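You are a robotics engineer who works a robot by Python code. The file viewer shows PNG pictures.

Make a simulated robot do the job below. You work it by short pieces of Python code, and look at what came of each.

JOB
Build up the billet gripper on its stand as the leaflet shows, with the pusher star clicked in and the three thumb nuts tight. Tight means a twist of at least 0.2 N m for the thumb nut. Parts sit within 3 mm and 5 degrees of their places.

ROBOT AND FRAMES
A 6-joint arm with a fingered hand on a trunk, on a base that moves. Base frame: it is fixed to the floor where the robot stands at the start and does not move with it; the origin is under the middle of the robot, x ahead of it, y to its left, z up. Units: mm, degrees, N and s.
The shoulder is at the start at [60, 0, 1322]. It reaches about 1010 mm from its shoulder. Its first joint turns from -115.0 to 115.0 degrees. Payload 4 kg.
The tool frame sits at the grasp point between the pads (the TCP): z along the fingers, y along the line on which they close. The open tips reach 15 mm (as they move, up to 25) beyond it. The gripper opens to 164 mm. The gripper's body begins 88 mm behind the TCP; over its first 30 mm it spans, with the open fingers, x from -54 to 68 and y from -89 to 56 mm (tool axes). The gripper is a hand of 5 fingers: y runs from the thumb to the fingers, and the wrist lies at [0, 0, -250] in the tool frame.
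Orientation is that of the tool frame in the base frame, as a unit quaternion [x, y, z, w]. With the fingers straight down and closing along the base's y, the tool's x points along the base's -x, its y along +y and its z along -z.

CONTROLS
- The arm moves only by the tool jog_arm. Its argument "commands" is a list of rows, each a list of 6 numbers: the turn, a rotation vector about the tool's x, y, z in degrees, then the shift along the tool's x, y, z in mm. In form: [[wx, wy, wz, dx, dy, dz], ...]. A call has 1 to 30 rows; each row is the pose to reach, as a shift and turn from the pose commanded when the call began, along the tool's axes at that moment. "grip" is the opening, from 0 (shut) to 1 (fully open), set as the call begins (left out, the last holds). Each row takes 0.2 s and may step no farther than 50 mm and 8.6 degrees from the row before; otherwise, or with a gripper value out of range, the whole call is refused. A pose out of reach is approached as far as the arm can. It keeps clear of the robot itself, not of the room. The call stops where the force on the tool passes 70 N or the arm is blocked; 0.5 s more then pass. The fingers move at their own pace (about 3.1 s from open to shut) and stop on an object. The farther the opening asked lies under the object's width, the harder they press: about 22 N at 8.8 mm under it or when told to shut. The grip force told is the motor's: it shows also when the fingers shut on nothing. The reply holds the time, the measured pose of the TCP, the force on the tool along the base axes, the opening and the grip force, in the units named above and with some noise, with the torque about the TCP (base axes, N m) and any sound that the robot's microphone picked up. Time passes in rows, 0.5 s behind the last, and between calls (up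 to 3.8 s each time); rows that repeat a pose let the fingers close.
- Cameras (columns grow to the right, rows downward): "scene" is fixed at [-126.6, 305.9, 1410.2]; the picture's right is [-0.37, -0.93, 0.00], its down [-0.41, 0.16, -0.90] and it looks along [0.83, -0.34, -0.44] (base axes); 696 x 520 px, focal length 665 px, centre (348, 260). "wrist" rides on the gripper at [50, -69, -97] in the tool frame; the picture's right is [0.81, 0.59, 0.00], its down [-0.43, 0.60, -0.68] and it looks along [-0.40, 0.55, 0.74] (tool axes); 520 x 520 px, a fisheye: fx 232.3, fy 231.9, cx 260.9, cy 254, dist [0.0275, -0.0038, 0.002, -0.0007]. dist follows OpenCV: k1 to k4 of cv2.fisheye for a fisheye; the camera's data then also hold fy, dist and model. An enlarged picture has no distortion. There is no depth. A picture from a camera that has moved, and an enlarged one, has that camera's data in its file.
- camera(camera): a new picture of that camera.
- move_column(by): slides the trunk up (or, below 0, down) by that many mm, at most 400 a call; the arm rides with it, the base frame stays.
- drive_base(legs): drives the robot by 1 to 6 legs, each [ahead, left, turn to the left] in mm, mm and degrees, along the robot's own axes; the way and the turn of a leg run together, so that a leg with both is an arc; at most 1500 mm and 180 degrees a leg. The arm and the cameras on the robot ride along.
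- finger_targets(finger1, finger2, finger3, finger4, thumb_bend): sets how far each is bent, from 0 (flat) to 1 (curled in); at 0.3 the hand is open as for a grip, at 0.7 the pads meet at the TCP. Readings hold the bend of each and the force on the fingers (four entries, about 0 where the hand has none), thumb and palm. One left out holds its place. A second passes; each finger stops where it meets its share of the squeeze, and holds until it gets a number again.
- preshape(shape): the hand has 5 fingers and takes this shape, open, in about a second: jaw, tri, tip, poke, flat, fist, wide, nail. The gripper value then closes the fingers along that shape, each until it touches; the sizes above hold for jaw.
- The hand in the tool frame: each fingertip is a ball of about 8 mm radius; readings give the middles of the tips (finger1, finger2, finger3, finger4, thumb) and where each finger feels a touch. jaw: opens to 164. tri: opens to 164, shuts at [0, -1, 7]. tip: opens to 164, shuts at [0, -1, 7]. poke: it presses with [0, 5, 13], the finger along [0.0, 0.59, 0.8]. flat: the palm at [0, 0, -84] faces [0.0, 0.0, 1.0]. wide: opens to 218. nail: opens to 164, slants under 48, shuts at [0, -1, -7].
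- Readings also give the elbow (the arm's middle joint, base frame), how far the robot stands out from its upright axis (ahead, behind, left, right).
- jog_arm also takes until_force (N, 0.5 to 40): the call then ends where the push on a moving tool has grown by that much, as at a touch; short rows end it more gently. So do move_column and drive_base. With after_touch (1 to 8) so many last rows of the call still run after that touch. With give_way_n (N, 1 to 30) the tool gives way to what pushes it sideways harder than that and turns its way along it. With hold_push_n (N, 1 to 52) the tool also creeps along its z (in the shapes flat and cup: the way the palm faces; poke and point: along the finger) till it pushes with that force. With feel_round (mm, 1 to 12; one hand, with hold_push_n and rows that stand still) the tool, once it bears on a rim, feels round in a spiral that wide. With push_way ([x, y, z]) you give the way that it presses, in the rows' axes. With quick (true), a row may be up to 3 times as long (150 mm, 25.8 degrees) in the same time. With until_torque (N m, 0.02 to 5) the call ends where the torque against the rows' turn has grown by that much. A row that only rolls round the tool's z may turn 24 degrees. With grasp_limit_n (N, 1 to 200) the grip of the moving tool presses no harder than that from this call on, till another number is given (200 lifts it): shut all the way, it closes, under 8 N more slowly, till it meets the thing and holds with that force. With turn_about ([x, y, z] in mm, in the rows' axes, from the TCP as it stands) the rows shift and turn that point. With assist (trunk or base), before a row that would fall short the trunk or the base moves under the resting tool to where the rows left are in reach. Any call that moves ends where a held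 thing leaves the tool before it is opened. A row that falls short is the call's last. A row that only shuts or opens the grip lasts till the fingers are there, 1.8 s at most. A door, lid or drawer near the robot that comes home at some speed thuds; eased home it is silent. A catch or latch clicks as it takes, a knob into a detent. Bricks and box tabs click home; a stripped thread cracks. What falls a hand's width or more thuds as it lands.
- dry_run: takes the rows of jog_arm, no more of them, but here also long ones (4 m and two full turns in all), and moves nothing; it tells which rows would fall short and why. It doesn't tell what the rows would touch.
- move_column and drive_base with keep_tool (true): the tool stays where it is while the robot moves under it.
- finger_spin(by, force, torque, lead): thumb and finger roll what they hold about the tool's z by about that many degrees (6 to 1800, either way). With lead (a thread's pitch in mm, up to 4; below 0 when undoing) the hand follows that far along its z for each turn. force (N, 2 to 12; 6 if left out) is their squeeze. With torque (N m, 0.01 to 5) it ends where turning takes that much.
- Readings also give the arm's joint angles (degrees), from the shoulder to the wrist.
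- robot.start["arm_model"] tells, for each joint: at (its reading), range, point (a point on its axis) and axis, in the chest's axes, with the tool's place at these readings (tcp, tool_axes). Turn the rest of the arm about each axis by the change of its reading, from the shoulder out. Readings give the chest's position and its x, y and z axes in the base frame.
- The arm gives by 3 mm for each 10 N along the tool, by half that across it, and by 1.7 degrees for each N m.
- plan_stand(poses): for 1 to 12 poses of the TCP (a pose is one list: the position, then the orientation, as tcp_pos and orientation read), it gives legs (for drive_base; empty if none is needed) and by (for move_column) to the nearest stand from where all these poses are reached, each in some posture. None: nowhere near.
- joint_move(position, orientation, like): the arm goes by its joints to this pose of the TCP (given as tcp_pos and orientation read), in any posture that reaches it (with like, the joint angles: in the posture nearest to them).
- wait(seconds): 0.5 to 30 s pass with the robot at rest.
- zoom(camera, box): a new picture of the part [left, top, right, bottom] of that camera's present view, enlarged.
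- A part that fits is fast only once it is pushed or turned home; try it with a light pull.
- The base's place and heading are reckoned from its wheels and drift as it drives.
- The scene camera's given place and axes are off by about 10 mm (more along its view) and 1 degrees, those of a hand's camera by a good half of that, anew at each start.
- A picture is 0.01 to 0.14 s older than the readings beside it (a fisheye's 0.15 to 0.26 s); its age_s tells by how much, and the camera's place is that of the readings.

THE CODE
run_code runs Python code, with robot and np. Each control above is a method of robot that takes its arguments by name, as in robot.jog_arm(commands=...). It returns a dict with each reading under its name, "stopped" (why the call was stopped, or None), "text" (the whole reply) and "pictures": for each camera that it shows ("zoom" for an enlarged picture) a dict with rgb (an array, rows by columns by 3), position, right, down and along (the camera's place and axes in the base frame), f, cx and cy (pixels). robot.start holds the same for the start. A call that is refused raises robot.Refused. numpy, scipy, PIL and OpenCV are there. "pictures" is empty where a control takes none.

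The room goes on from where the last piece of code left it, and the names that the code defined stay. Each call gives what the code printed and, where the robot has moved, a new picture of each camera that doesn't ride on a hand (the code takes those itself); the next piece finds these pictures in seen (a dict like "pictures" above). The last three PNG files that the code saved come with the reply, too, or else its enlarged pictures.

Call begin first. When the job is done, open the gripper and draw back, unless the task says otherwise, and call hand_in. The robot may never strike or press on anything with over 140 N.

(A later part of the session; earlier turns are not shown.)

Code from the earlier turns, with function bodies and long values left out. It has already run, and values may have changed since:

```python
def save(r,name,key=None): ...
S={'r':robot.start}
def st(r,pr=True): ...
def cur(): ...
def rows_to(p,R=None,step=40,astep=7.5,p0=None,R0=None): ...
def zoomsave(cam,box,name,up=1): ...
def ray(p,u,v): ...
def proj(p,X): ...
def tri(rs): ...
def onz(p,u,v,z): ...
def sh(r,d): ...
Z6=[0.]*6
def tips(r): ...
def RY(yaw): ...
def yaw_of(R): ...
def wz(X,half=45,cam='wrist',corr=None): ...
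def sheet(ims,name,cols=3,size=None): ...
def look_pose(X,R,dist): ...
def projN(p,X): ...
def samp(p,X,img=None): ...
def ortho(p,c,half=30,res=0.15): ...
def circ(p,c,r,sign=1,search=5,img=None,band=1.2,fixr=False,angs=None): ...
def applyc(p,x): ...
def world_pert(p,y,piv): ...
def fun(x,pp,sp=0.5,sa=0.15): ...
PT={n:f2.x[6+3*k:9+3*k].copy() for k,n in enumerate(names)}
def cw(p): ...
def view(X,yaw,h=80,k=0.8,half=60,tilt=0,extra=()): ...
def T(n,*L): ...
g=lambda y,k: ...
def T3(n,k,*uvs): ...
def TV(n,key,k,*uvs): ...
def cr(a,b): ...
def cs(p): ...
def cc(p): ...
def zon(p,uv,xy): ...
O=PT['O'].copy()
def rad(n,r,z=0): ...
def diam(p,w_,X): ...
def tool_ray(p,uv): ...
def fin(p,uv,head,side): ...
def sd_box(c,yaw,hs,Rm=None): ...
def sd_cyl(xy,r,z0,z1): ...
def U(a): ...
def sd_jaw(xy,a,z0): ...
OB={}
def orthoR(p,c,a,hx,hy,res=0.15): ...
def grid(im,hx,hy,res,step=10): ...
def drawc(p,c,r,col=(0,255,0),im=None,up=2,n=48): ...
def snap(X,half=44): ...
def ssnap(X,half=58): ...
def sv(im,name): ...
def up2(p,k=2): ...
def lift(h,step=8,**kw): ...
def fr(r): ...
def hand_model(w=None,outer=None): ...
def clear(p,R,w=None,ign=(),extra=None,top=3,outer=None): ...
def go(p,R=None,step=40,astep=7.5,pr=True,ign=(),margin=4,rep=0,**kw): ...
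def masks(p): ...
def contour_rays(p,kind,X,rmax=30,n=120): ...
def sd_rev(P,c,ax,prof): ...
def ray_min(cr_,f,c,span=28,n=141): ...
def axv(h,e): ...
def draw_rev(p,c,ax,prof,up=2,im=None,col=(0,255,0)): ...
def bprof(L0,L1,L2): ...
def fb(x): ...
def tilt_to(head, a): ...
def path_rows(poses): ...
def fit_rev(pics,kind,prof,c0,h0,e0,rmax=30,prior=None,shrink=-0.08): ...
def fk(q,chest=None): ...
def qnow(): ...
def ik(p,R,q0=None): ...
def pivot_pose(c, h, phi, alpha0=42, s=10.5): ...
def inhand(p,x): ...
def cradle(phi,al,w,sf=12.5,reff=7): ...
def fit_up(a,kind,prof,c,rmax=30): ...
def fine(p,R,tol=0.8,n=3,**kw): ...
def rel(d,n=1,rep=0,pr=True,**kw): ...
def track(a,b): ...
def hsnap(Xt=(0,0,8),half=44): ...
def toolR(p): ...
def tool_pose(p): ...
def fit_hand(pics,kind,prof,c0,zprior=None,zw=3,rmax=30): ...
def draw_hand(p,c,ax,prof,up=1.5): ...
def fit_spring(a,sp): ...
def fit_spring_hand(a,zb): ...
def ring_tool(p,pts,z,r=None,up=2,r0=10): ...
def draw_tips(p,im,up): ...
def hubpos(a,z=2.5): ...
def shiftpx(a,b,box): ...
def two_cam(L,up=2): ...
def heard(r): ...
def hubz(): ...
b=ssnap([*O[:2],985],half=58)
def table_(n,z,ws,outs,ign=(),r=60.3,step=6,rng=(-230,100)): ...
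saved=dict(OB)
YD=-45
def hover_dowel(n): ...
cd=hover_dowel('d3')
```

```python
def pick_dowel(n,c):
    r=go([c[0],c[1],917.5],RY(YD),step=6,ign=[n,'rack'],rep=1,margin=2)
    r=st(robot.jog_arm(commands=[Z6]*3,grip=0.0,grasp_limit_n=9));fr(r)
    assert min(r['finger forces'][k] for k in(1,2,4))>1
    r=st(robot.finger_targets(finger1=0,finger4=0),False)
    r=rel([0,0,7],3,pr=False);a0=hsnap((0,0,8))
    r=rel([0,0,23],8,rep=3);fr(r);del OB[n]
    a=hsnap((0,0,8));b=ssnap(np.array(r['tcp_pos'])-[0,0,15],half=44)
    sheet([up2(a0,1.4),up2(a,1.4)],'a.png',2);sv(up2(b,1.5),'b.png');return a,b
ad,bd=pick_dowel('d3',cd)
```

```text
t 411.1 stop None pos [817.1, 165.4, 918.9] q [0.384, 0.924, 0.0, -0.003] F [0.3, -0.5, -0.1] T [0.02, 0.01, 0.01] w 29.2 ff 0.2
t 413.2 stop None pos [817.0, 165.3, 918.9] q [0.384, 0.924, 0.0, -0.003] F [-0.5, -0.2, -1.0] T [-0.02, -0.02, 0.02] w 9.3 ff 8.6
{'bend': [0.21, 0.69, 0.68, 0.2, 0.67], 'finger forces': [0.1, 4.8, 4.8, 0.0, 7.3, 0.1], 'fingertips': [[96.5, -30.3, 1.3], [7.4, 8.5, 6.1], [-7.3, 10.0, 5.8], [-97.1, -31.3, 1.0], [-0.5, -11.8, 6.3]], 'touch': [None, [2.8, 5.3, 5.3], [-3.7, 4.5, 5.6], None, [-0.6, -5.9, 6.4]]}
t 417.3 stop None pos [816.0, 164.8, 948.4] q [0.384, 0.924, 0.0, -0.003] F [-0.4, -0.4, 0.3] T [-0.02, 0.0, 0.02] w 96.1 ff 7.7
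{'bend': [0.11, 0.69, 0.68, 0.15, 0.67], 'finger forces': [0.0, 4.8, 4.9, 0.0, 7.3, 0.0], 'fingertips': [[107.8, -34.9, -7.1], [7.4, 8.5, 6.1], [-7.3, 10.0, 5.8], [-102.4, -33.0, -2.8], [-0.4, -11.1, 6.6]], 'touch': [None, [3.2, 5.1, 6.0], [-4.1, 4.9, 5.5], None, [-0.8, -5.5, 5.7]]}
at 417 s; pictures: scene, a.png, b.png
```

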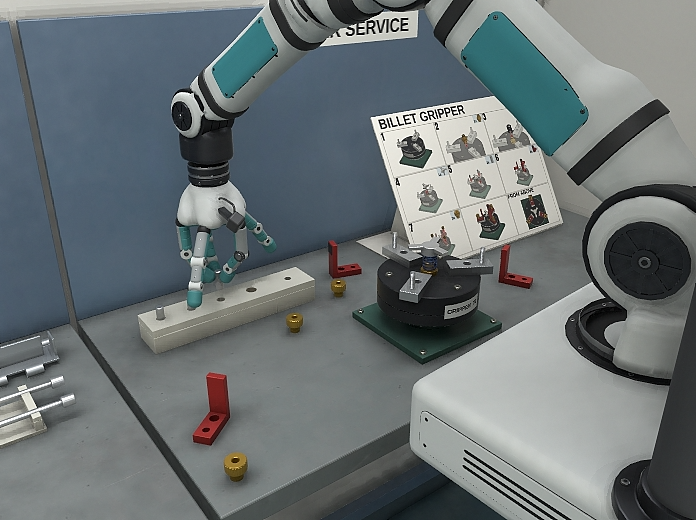

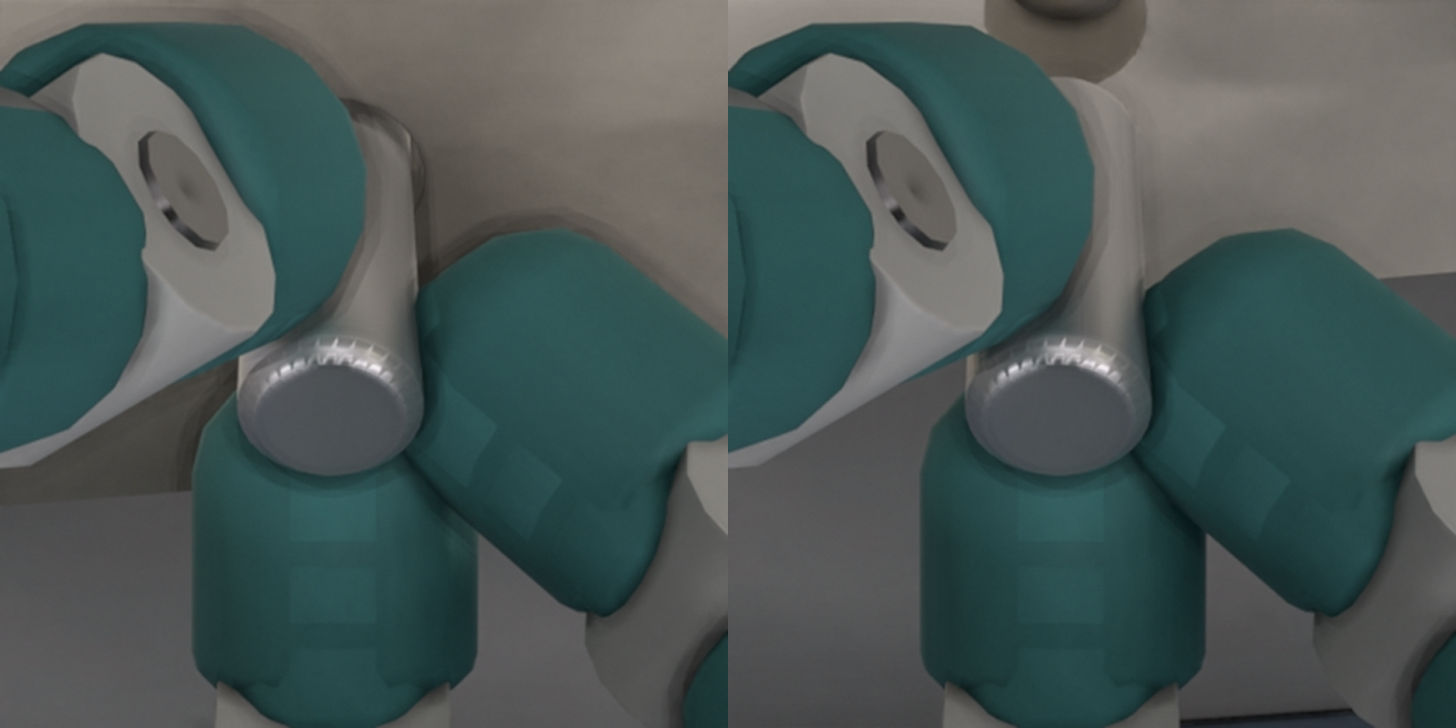

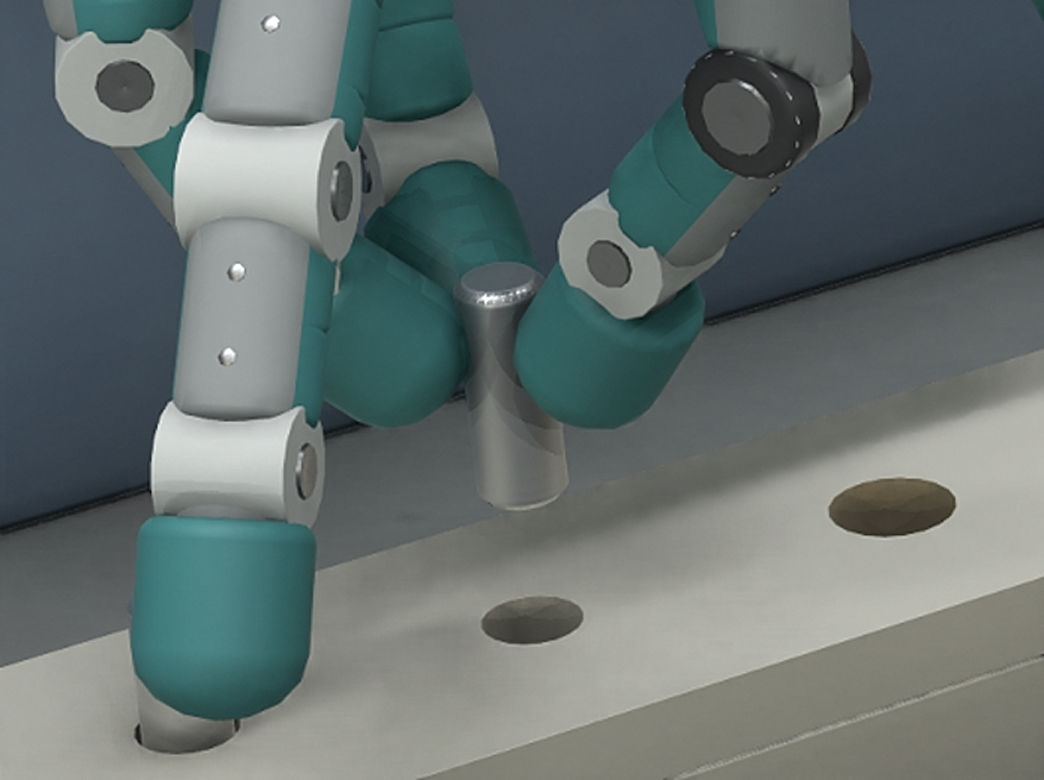

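```python
def carry_dowel(n,yaw):
    S['extra']=np.array([[0,0,23,6]])
    p,R=cur();go([p[0],p[1],1045],R,step=15,pr=False)
    h=rad(n,60.3,964.7)
    go([*h[:2],1045],RY(yaw),step=15,astep=6,pr=False)
    r=st(robot.finger_targets(finger1=0,finger4=0),False)
    r=go([*h[:2],1010],RY(yaw),step=10,pr=False);fr(r)
    r=go([*h[:2],997],RY(yaw),step=5,rep=3,margin=1)
    return look_dowel(n)
def look_dowel(n):
    h=rad(n,60.3,964.7)
    a=hsnap((0,0,22),44);b=ssnap(h+[0,0,12],half=40);sv(drawc(a,h,6.6),'a.png');sv(drawc(b,h,6.6),'b.png');return a,b
t=np.array(bd['tcp']);print(zon(bd,(498/1.5,277/1.5),t)-t,zon(bd,(523/1.5,490/1.5),t)-t)
a,b=carry_dowel('A',13)
```

```text
[0.22533849 1.46247818 2.47953376] [  0.10169087   0.65625258 -29.4854604 ]
{'bend': [0.07, 0.69, 0.68, 0.09, 0.67], 'finger forces': [0.0, 4.7, 4.9, 0.0, 7.3, 0.1], 'fingertips': [[111.1, -36.6, -10.8], [7.4, 8.5, 6.1], [-7.3, 10.0, 5.8], [-108.6, -36.3, -8.2], [-0.4, -11.1, 6.6]], 'touch': [None, [3.6, 4.9, 5.4], [-4.3, 4.8, 5.6], None, [-1.3, -5.9, 6.0]]}
t 426.9 stop None pos [751.5, -122.0, 995.8] q [-0.113, 0.994, -0.002, 0.002] F [0.2, -0.5, -0.7] T [0.01, 0.0, -0.01] w 99.6 ff 8.2
at 427 s; pictures: scene, a.png, b.png
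```

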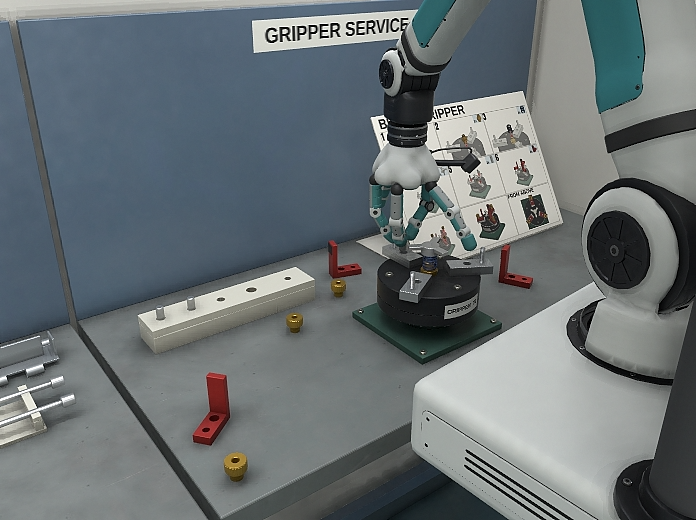

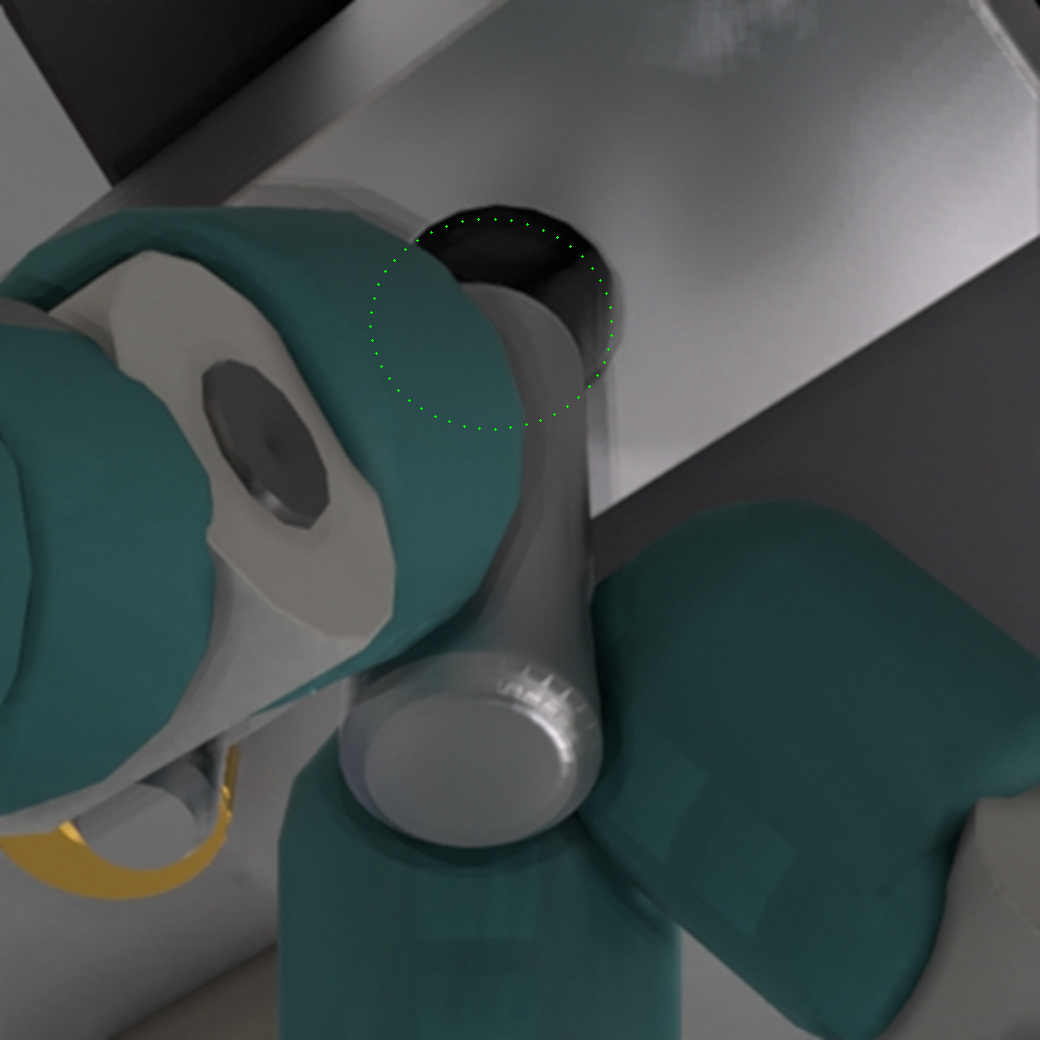

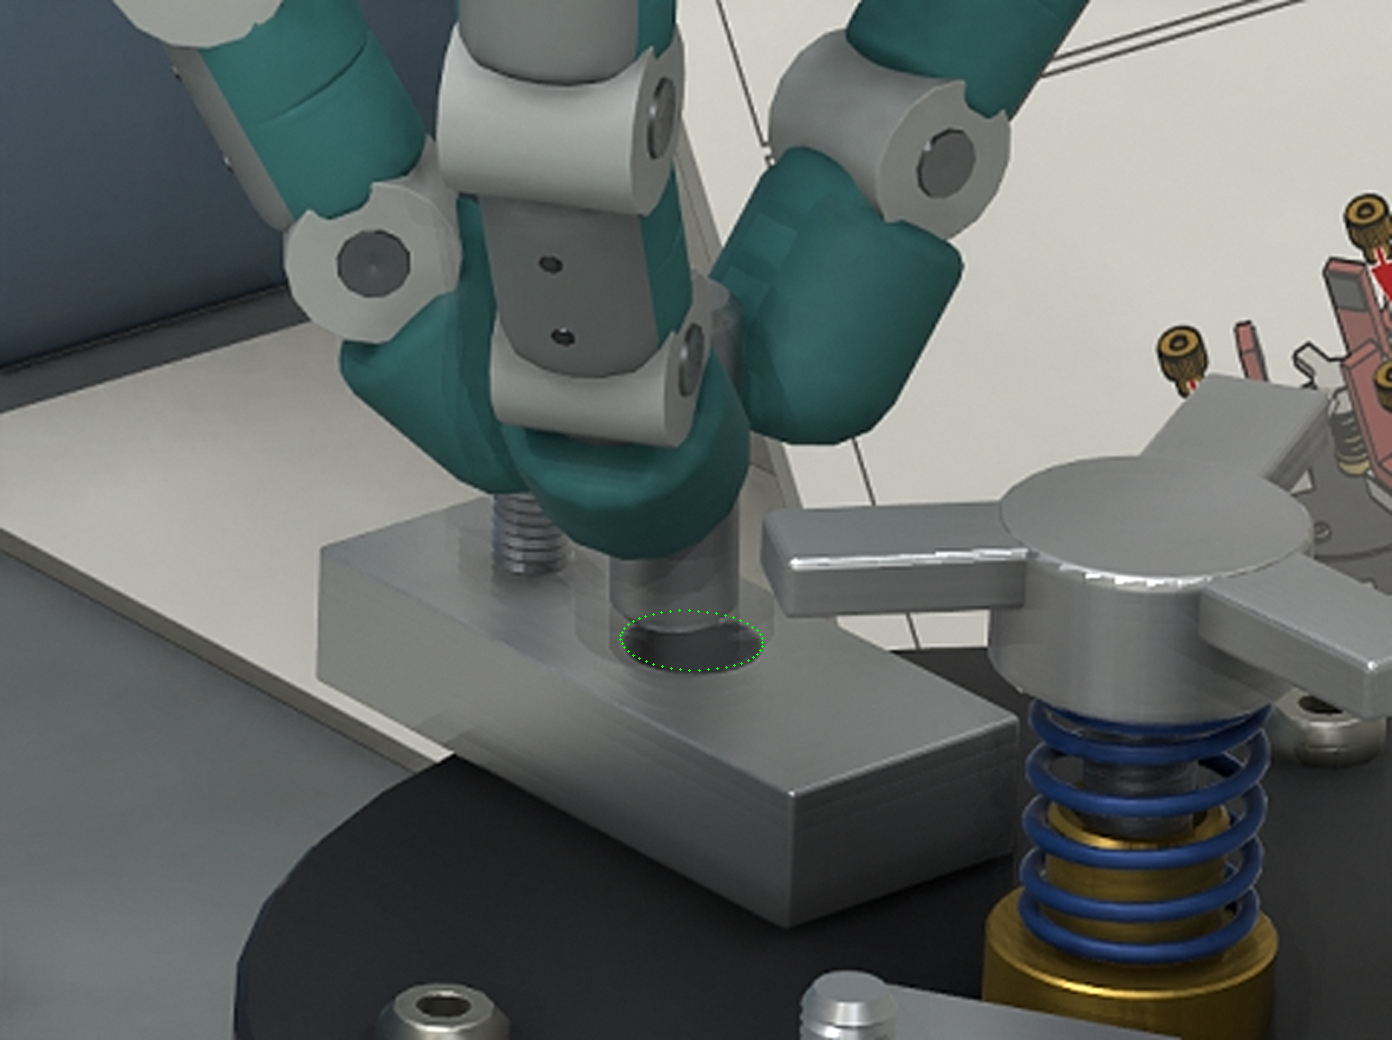

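```python
def rel3(L,X,up=2):
    A=[];B=[]
    for p,u1,u2 in L:
        q=cc(p);o,d1=ray(q,u1[0]/up,u1[1]/up);_,d2=ray(q,u2[0]/up,u2[1]/up);Xt=o+d2*((np.array(X)-o)@d2)
        M=np.eye(3)-np.outer(d1,d1);A.append(M);B.append(M@(o-Xt))
    A=np.vstack(A);B=np.concatenate(B);D=np.linalg.lstsq(A,B,rcond=None)[0];print('part-target',D.round(2),'res',np.linalg.norm(A@D-B).round(2));return D
D=rel3([(a,(472,378),(503,310)),(b,(674,600),(692,643))],rad('A',60.3,964.7))
r=rel([-D[0],-D[1],-1.0],2,rep=2)
a,b=look_dowel('A')
```

```text
part-target [2.18 1.09 3.71] res 0.17
t 427.8 stop None pos [749.7, -123.0, 997.3] q [-0.113, 0.994, -0.002, 0.002] F [0.0, 0.3, -0.6] T [0.02, 0.03, 0.01] w 99.6 ff 8.0
at 428 s; pictures: scene, a.png, b.png
```

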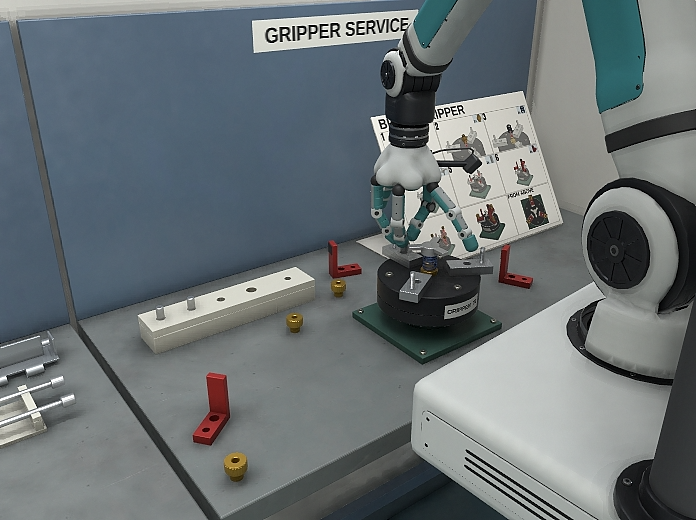

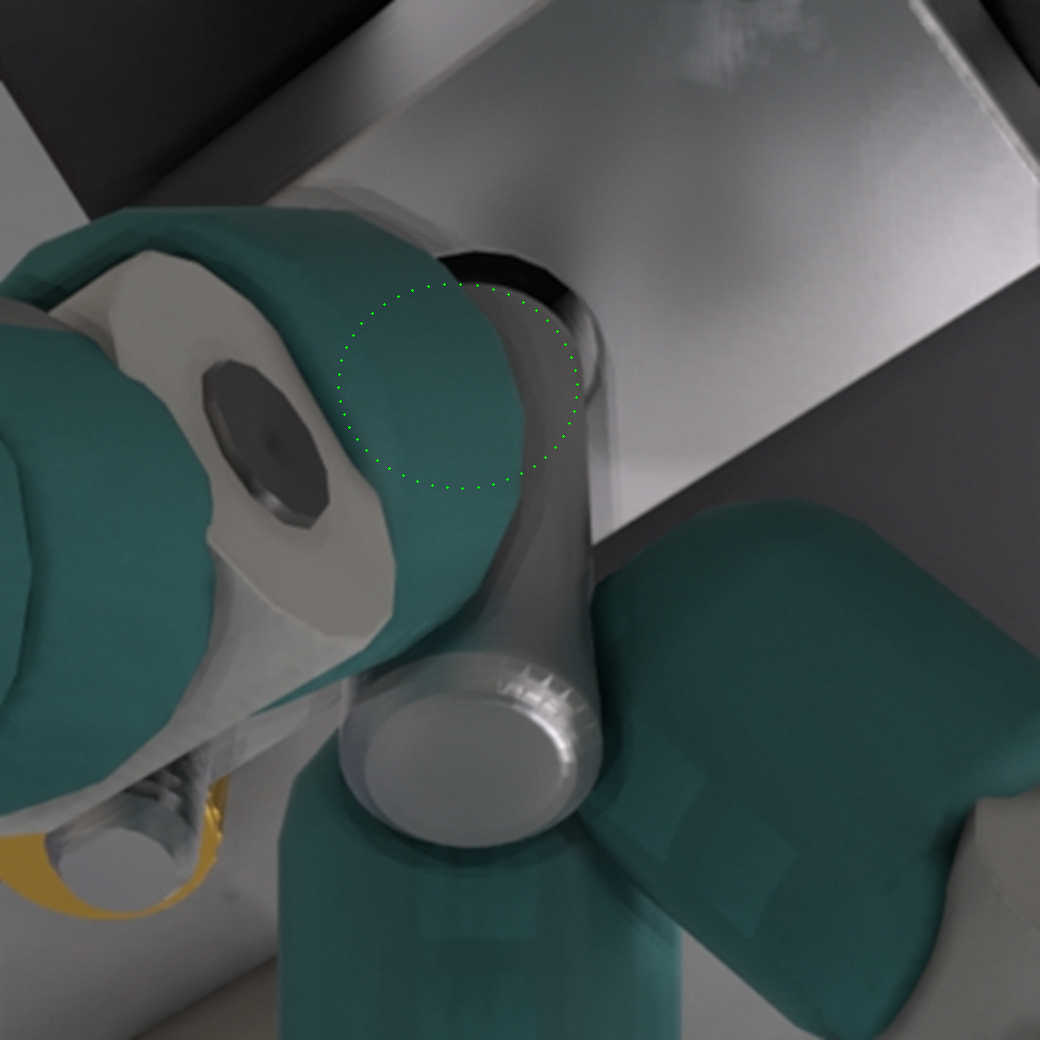

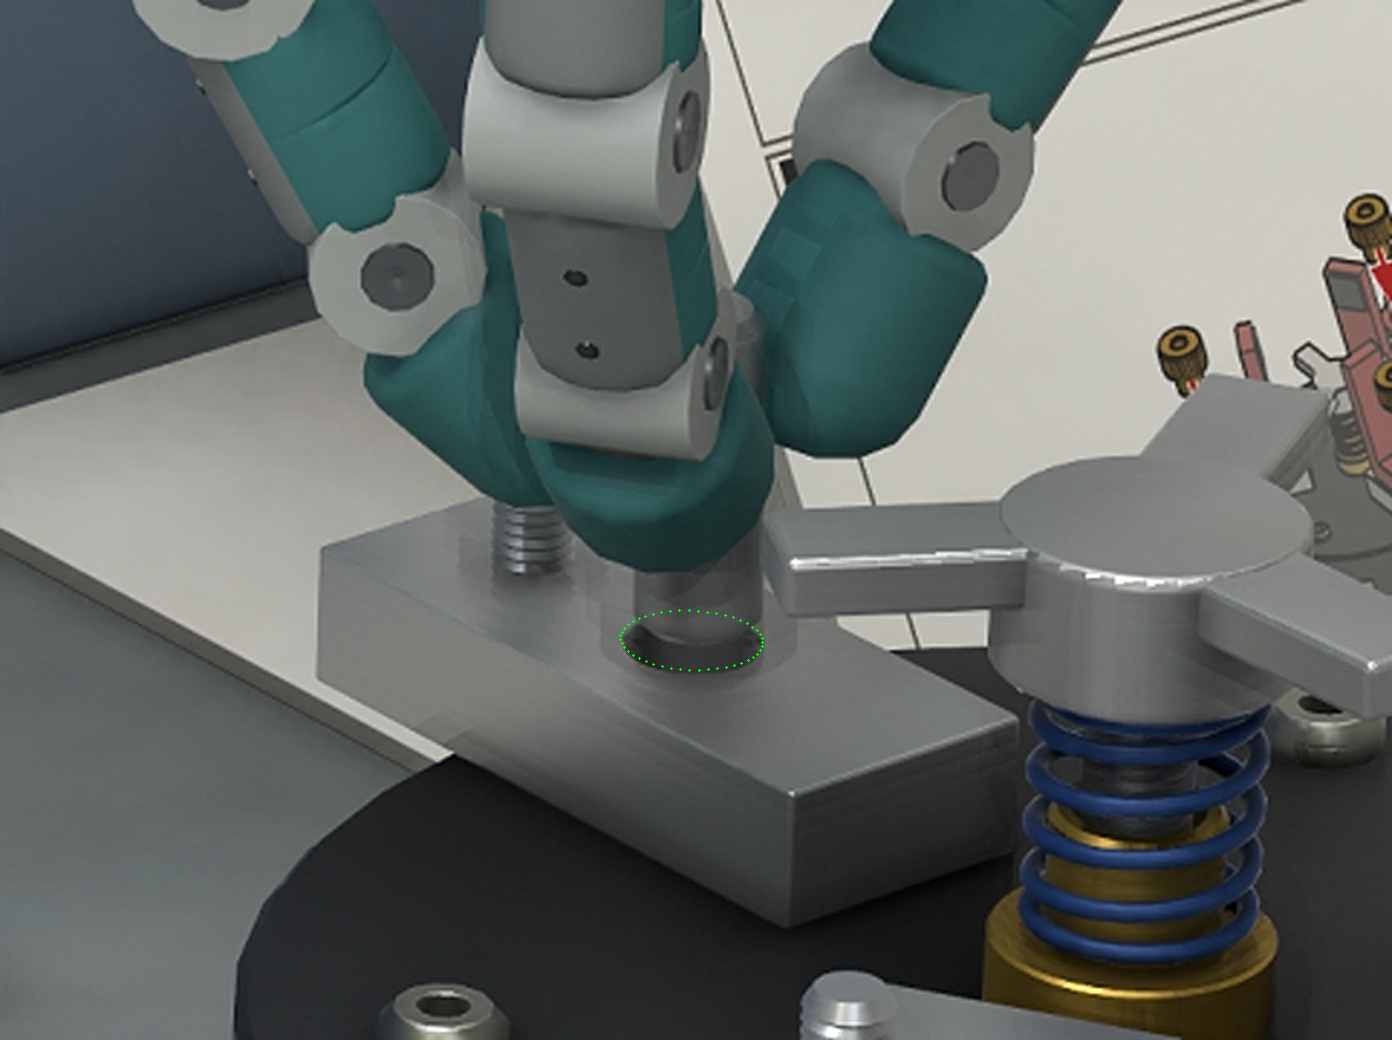

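```python
D=rel3([(a,(472,378),(481,353)),(b,(698,613),(692,643))],rad('A',60.3,964.7))
def insert_dowel(n,D,depth=11):
    p,R=cur();rows=[]
    for k in range(1,13):
        d=np.array([-D[0]*min(1,k/2),-D[1]*min(1,k/2),-(D[2]-1+depth)*k/12]);rows.append([0,0,0,*map(float,R.inv().apply(d))])
    r=st(robot.jog_arm(commands=rows,until_force=3));fr(r);print(heard(r))
    h=rad(n,60.3,964.7)
    a=hsnap((0,0,14),44);b=ssnap(h+[0,0,12],half=40);sv(up2(a,1.3),'a.png');sv(up2(b,1.3),'b.png');return r
r=insert_dowel('A',D)
```

```text
part-target [ 0.21 -0.5   2.96] res 0.13
t 430.5 stop None pos [749.8, -123.8, 982.3] q [-0.113, 0.994, -0.002, 0.002] F [0.7, -0.4, 0.0] T [0.03, -0.02, 0.0] w 99.6 ff 8.4
{'bend': [0.07, 0.69, 0.68, 0.09, 0.67], 'finger forces': [0.0, 4.4, 5.1, 0.0, 7.6, 0.0], 'fingertips': [[111.1, -36.6, -10.8], [7.4, 8.5, 6.1], [-7.3, 10.0, 5.8], [-108.6, -36.3, -8.2], [-0.4, -11.1, 6.6]], 'touch': [None, [3.1, 5.5, 6.2], [-3.4, 5.2, 5.7], None, [-0.8, -6.1, 5.8]]}
[]
at 431 s; pictures: scene, a.png, b.png
```

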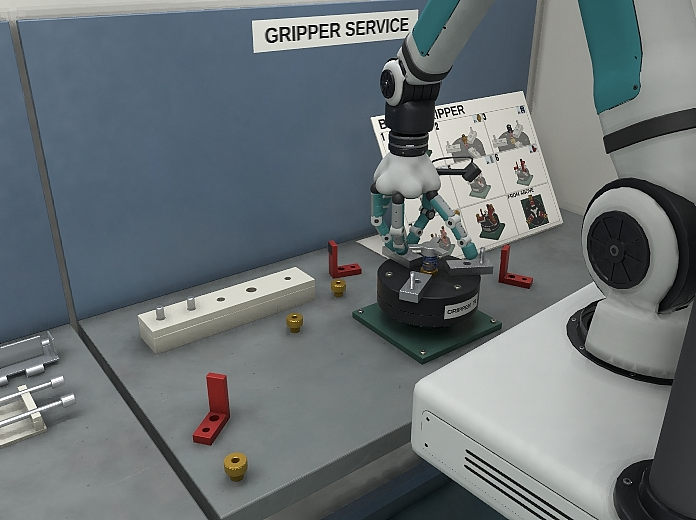

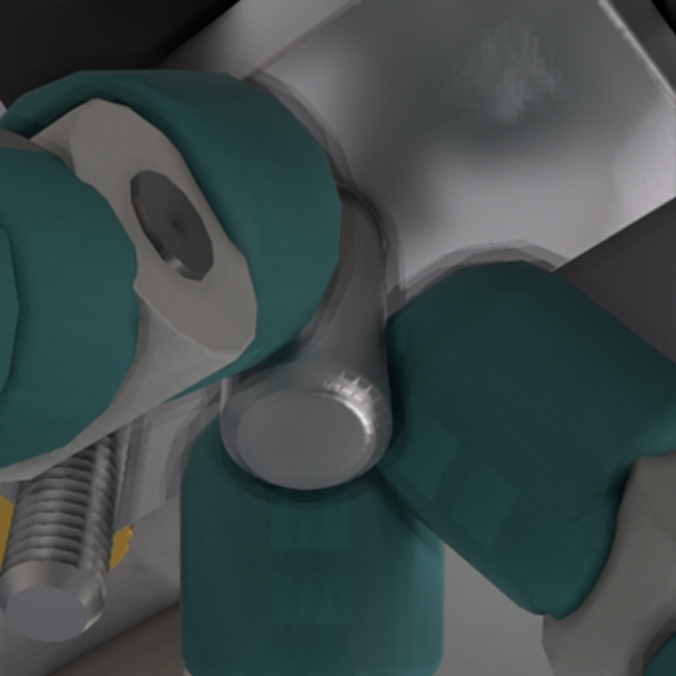

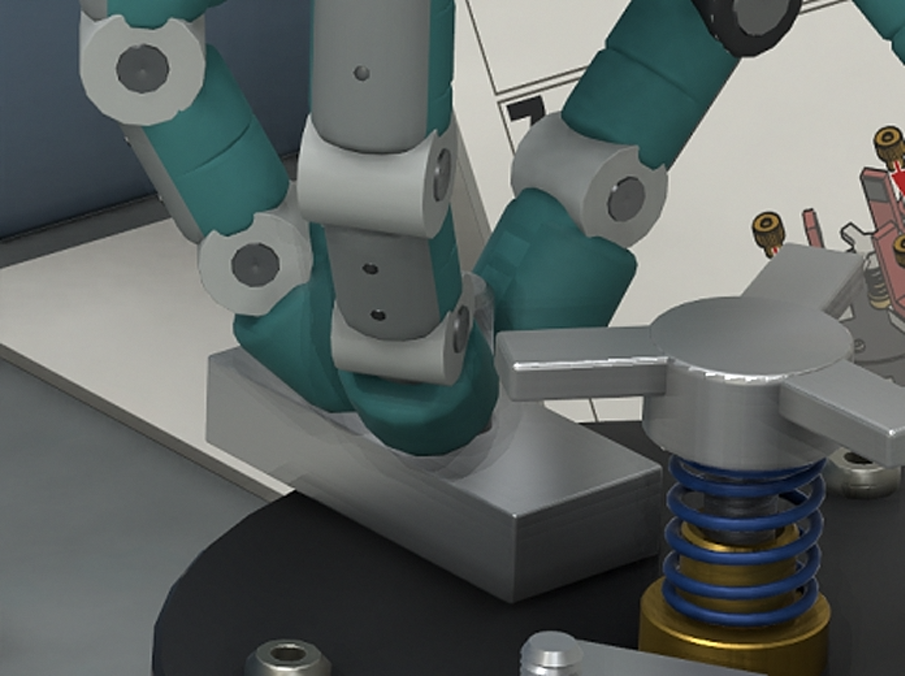

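```python
def release_dowel(n):
    r=rel([0,0,-3],4,until_force=3);print(heard(r))
    r=st(robot.jog_arm(commands=[Z6]*3,grip=19/164,grasp_limit_n=10));r=st(robot.wait(seconds=0.6),False);S['extra']=None;fr(r)
    r=rel([0,0,14],4,pr=False);r=rel([0,0,56],5);print(heard(r))
    OB['dow'+n]=sd_cyl(rad(n,60.3),6,965,985)
    h=rad(n,60.3,975);b=ssnap(h,half=44);im=drawc(b,rad(n,60.3,984.7),5,up=1.3);sv(im,'c.png')
release_dowel('A')
cd=hover_dowel('d2')
```

```text
t 431.5 stop None pos [748.9, -123.0, 980.8] q [-0.113, 0.994, -0.002, 0.002] F [0.5, -0.2, 0.4] T [-0.01, -0.04, -0.03] w 99.6 ff 8.5
[]
t 433.3 stop None pos [748.6, -122.8, 980.7] q [-0.113, 0.994, -0.002, 0.002] F [-0.9, 1.2, -0.4] T [0.01, 0.01, 0.05] w 18.3 ff 0.1
{'bend': [0.0, 0.66, 0.66, 0.08, 0.66], 'finger forces': [0.0, 0.1, 0.1, 0.0, 0.0, 0.1], 'fingertips': [[113.1, -35.9, -10.5], [10.8, 14.2, 6.6], [-9.4, 14.4, 6.4], [-108.9, -36.1, -7.3], [0.2, -17.9, 7.1]], 'touch': None}
t 436.5 stop None pos [748.9, -123.0, 1049.3] q [-0.113, 0.994, -0.003, 0.003] F [1.0, -0.8, -1.3] T [-0.01, 0.05, 0.01] w 18.3 ff 0.0
[]
t 441.8 stop None pos [802.9, 213.2, 942.1] q [0.38, 0.925, -0.005, 0.001] F [-0.4, -0.4, 0.1] T [0.03, -0.01, -0.02] w 26.9 ff 0.0
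dowel [ 1. -1.  0.] 5.05 0.09
at 442 s; pictures: scene, c.png, a.png
```

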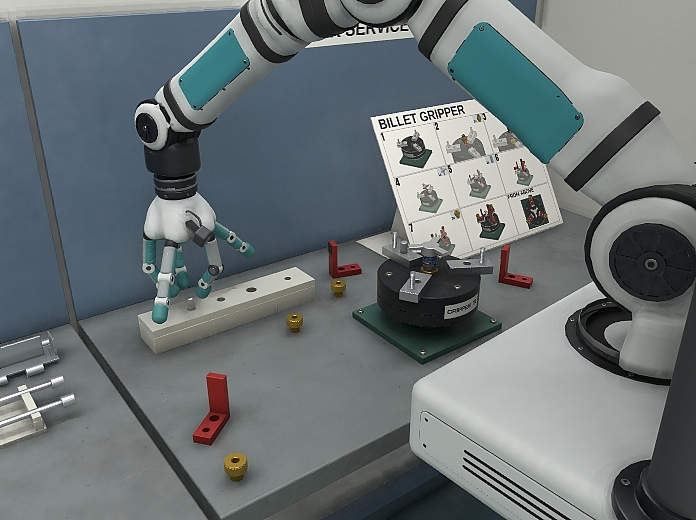

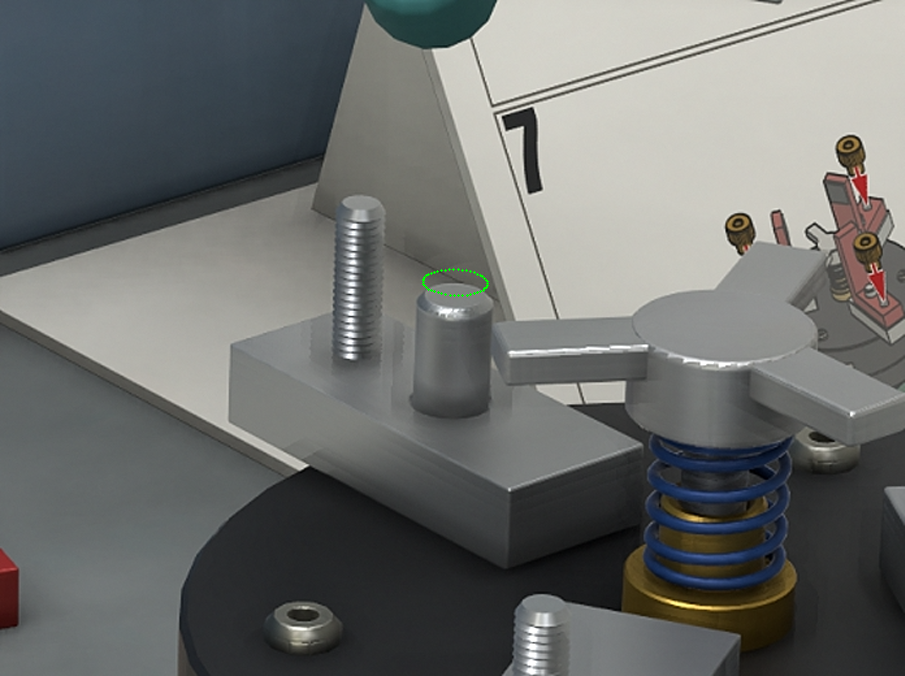

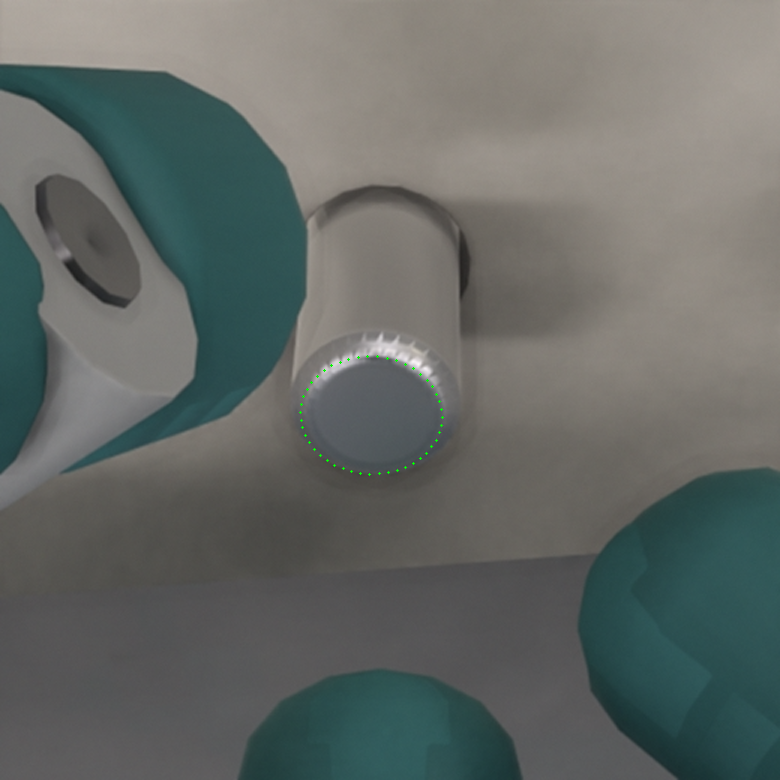

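```python
print([(int(y),c) for y,c in table_('B',981,(7,19),(113,118),['sliderB'],rng=(-54,-30),step=3)])
ad,bd=pick_dowel('d2',cd)
a,b=carry_dowel('B',-43)
sheet([up2(ad,1.2),up2(bd,1.2)],'c.png',2)
```

```text
[(-54, (-2.1, 'arm0')), (-51, (-0.4, 'arm0')), (-48, (1.6, 'arm0')), (-45, (3.6, 'arm0')), (-42, (4.8, 'studB')), (-39, (4.0, 'studB')), (-36, (2.7, 'arm2')), (-33, (-0.6, 'arm2'))]
t 443.3 stop None pos [802.1, 212.2, 917.4] q [0.384, 0.923, 0.003, 0.0] F [-0.1, -0.7, -0.2] T [0.0, -0.01, -0.04] w 26.9 ff 0.0
t 445.0 stop None pos [802.3, 212.3, 917.6] q [0.385, 0.923, 0.003, 0.0] F [-0.8, -0.7, -0.7] T [0.01, 0.04, 0.01] w 6.4 ff 6.6
{'bend': [0.14, 0.68, 0.67, 0.14, 0.69], 'finger forces': [0.0, 3.6, 4.3, 0.1, 6.5, 0.0], 'fingertips': [[104.2, -34.4, -3.4], [7.2, 9.5, 7.1], [-7.6, 10.7, 6.7], [-102.9, -34.0, -2.9], [0.5, -9.7, 7.9]], 'touch': [None, [3.0, 5.9, 6.7], [-4.1, 6.0, 7.4], None, [-1.3, -5.1, 7.0]]}
t 449.3 stop None pos [802.8, 213.9, 947.1] q [0.384, 0.923, 0.003, 0.0] F [0.4, 0.3, -0.4] T [0.01, -0.02, -0.02] w 95.6 ff 7.2
{'bend': [0.12, 0.68, 0.67, 0.12, 0.69], 'finger forces': [0.0, 3.9, 4.5, 0.1, 6.8, 0.1], 'fingertips': [[106.1, -35.9, -6.2], [7.2, 9.5, 7.1], [-7.6, 10.7, 6.7], [-106.0, -34.5, -6.1], [0.5, -9.7, 7.9]], 'touch': [None, [3.5, 5.6, 5.5], [-4.5, 6.0, 7.8], None, [-1.6, -3.9, 7.2]]}
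{'bend': [0.08, 0.68, 0.67, 0.08, 0.69], 'finger forces': [0.0, 3.8, 4.4, 0.1, 6.7, 0.0], 'fingertips': [[110.1, -36.1, -9.4], [7.2, 9.5, 7.1], [-7.6, 10.7, 6.7], [-111.0, -36.0, -10.2], [0.5, -9.7, 7.9]], 'touch': [None, [2.7, 6.0, 6.1], [-5.3, 5.7, 7.3], None, [-1.4, -5.0, 6.9]]}
t 459.6 stop None pos [648.9, -96.8, 997.5] q [0.366, 0.93, 0.003, -0.002] F [-0.5, 0.6, 0.5] T [0.0, 0.01, 0.01] w 100.1 ff 7.3
at 460 s; pictures: scene, a.png, b.png, c.png
```

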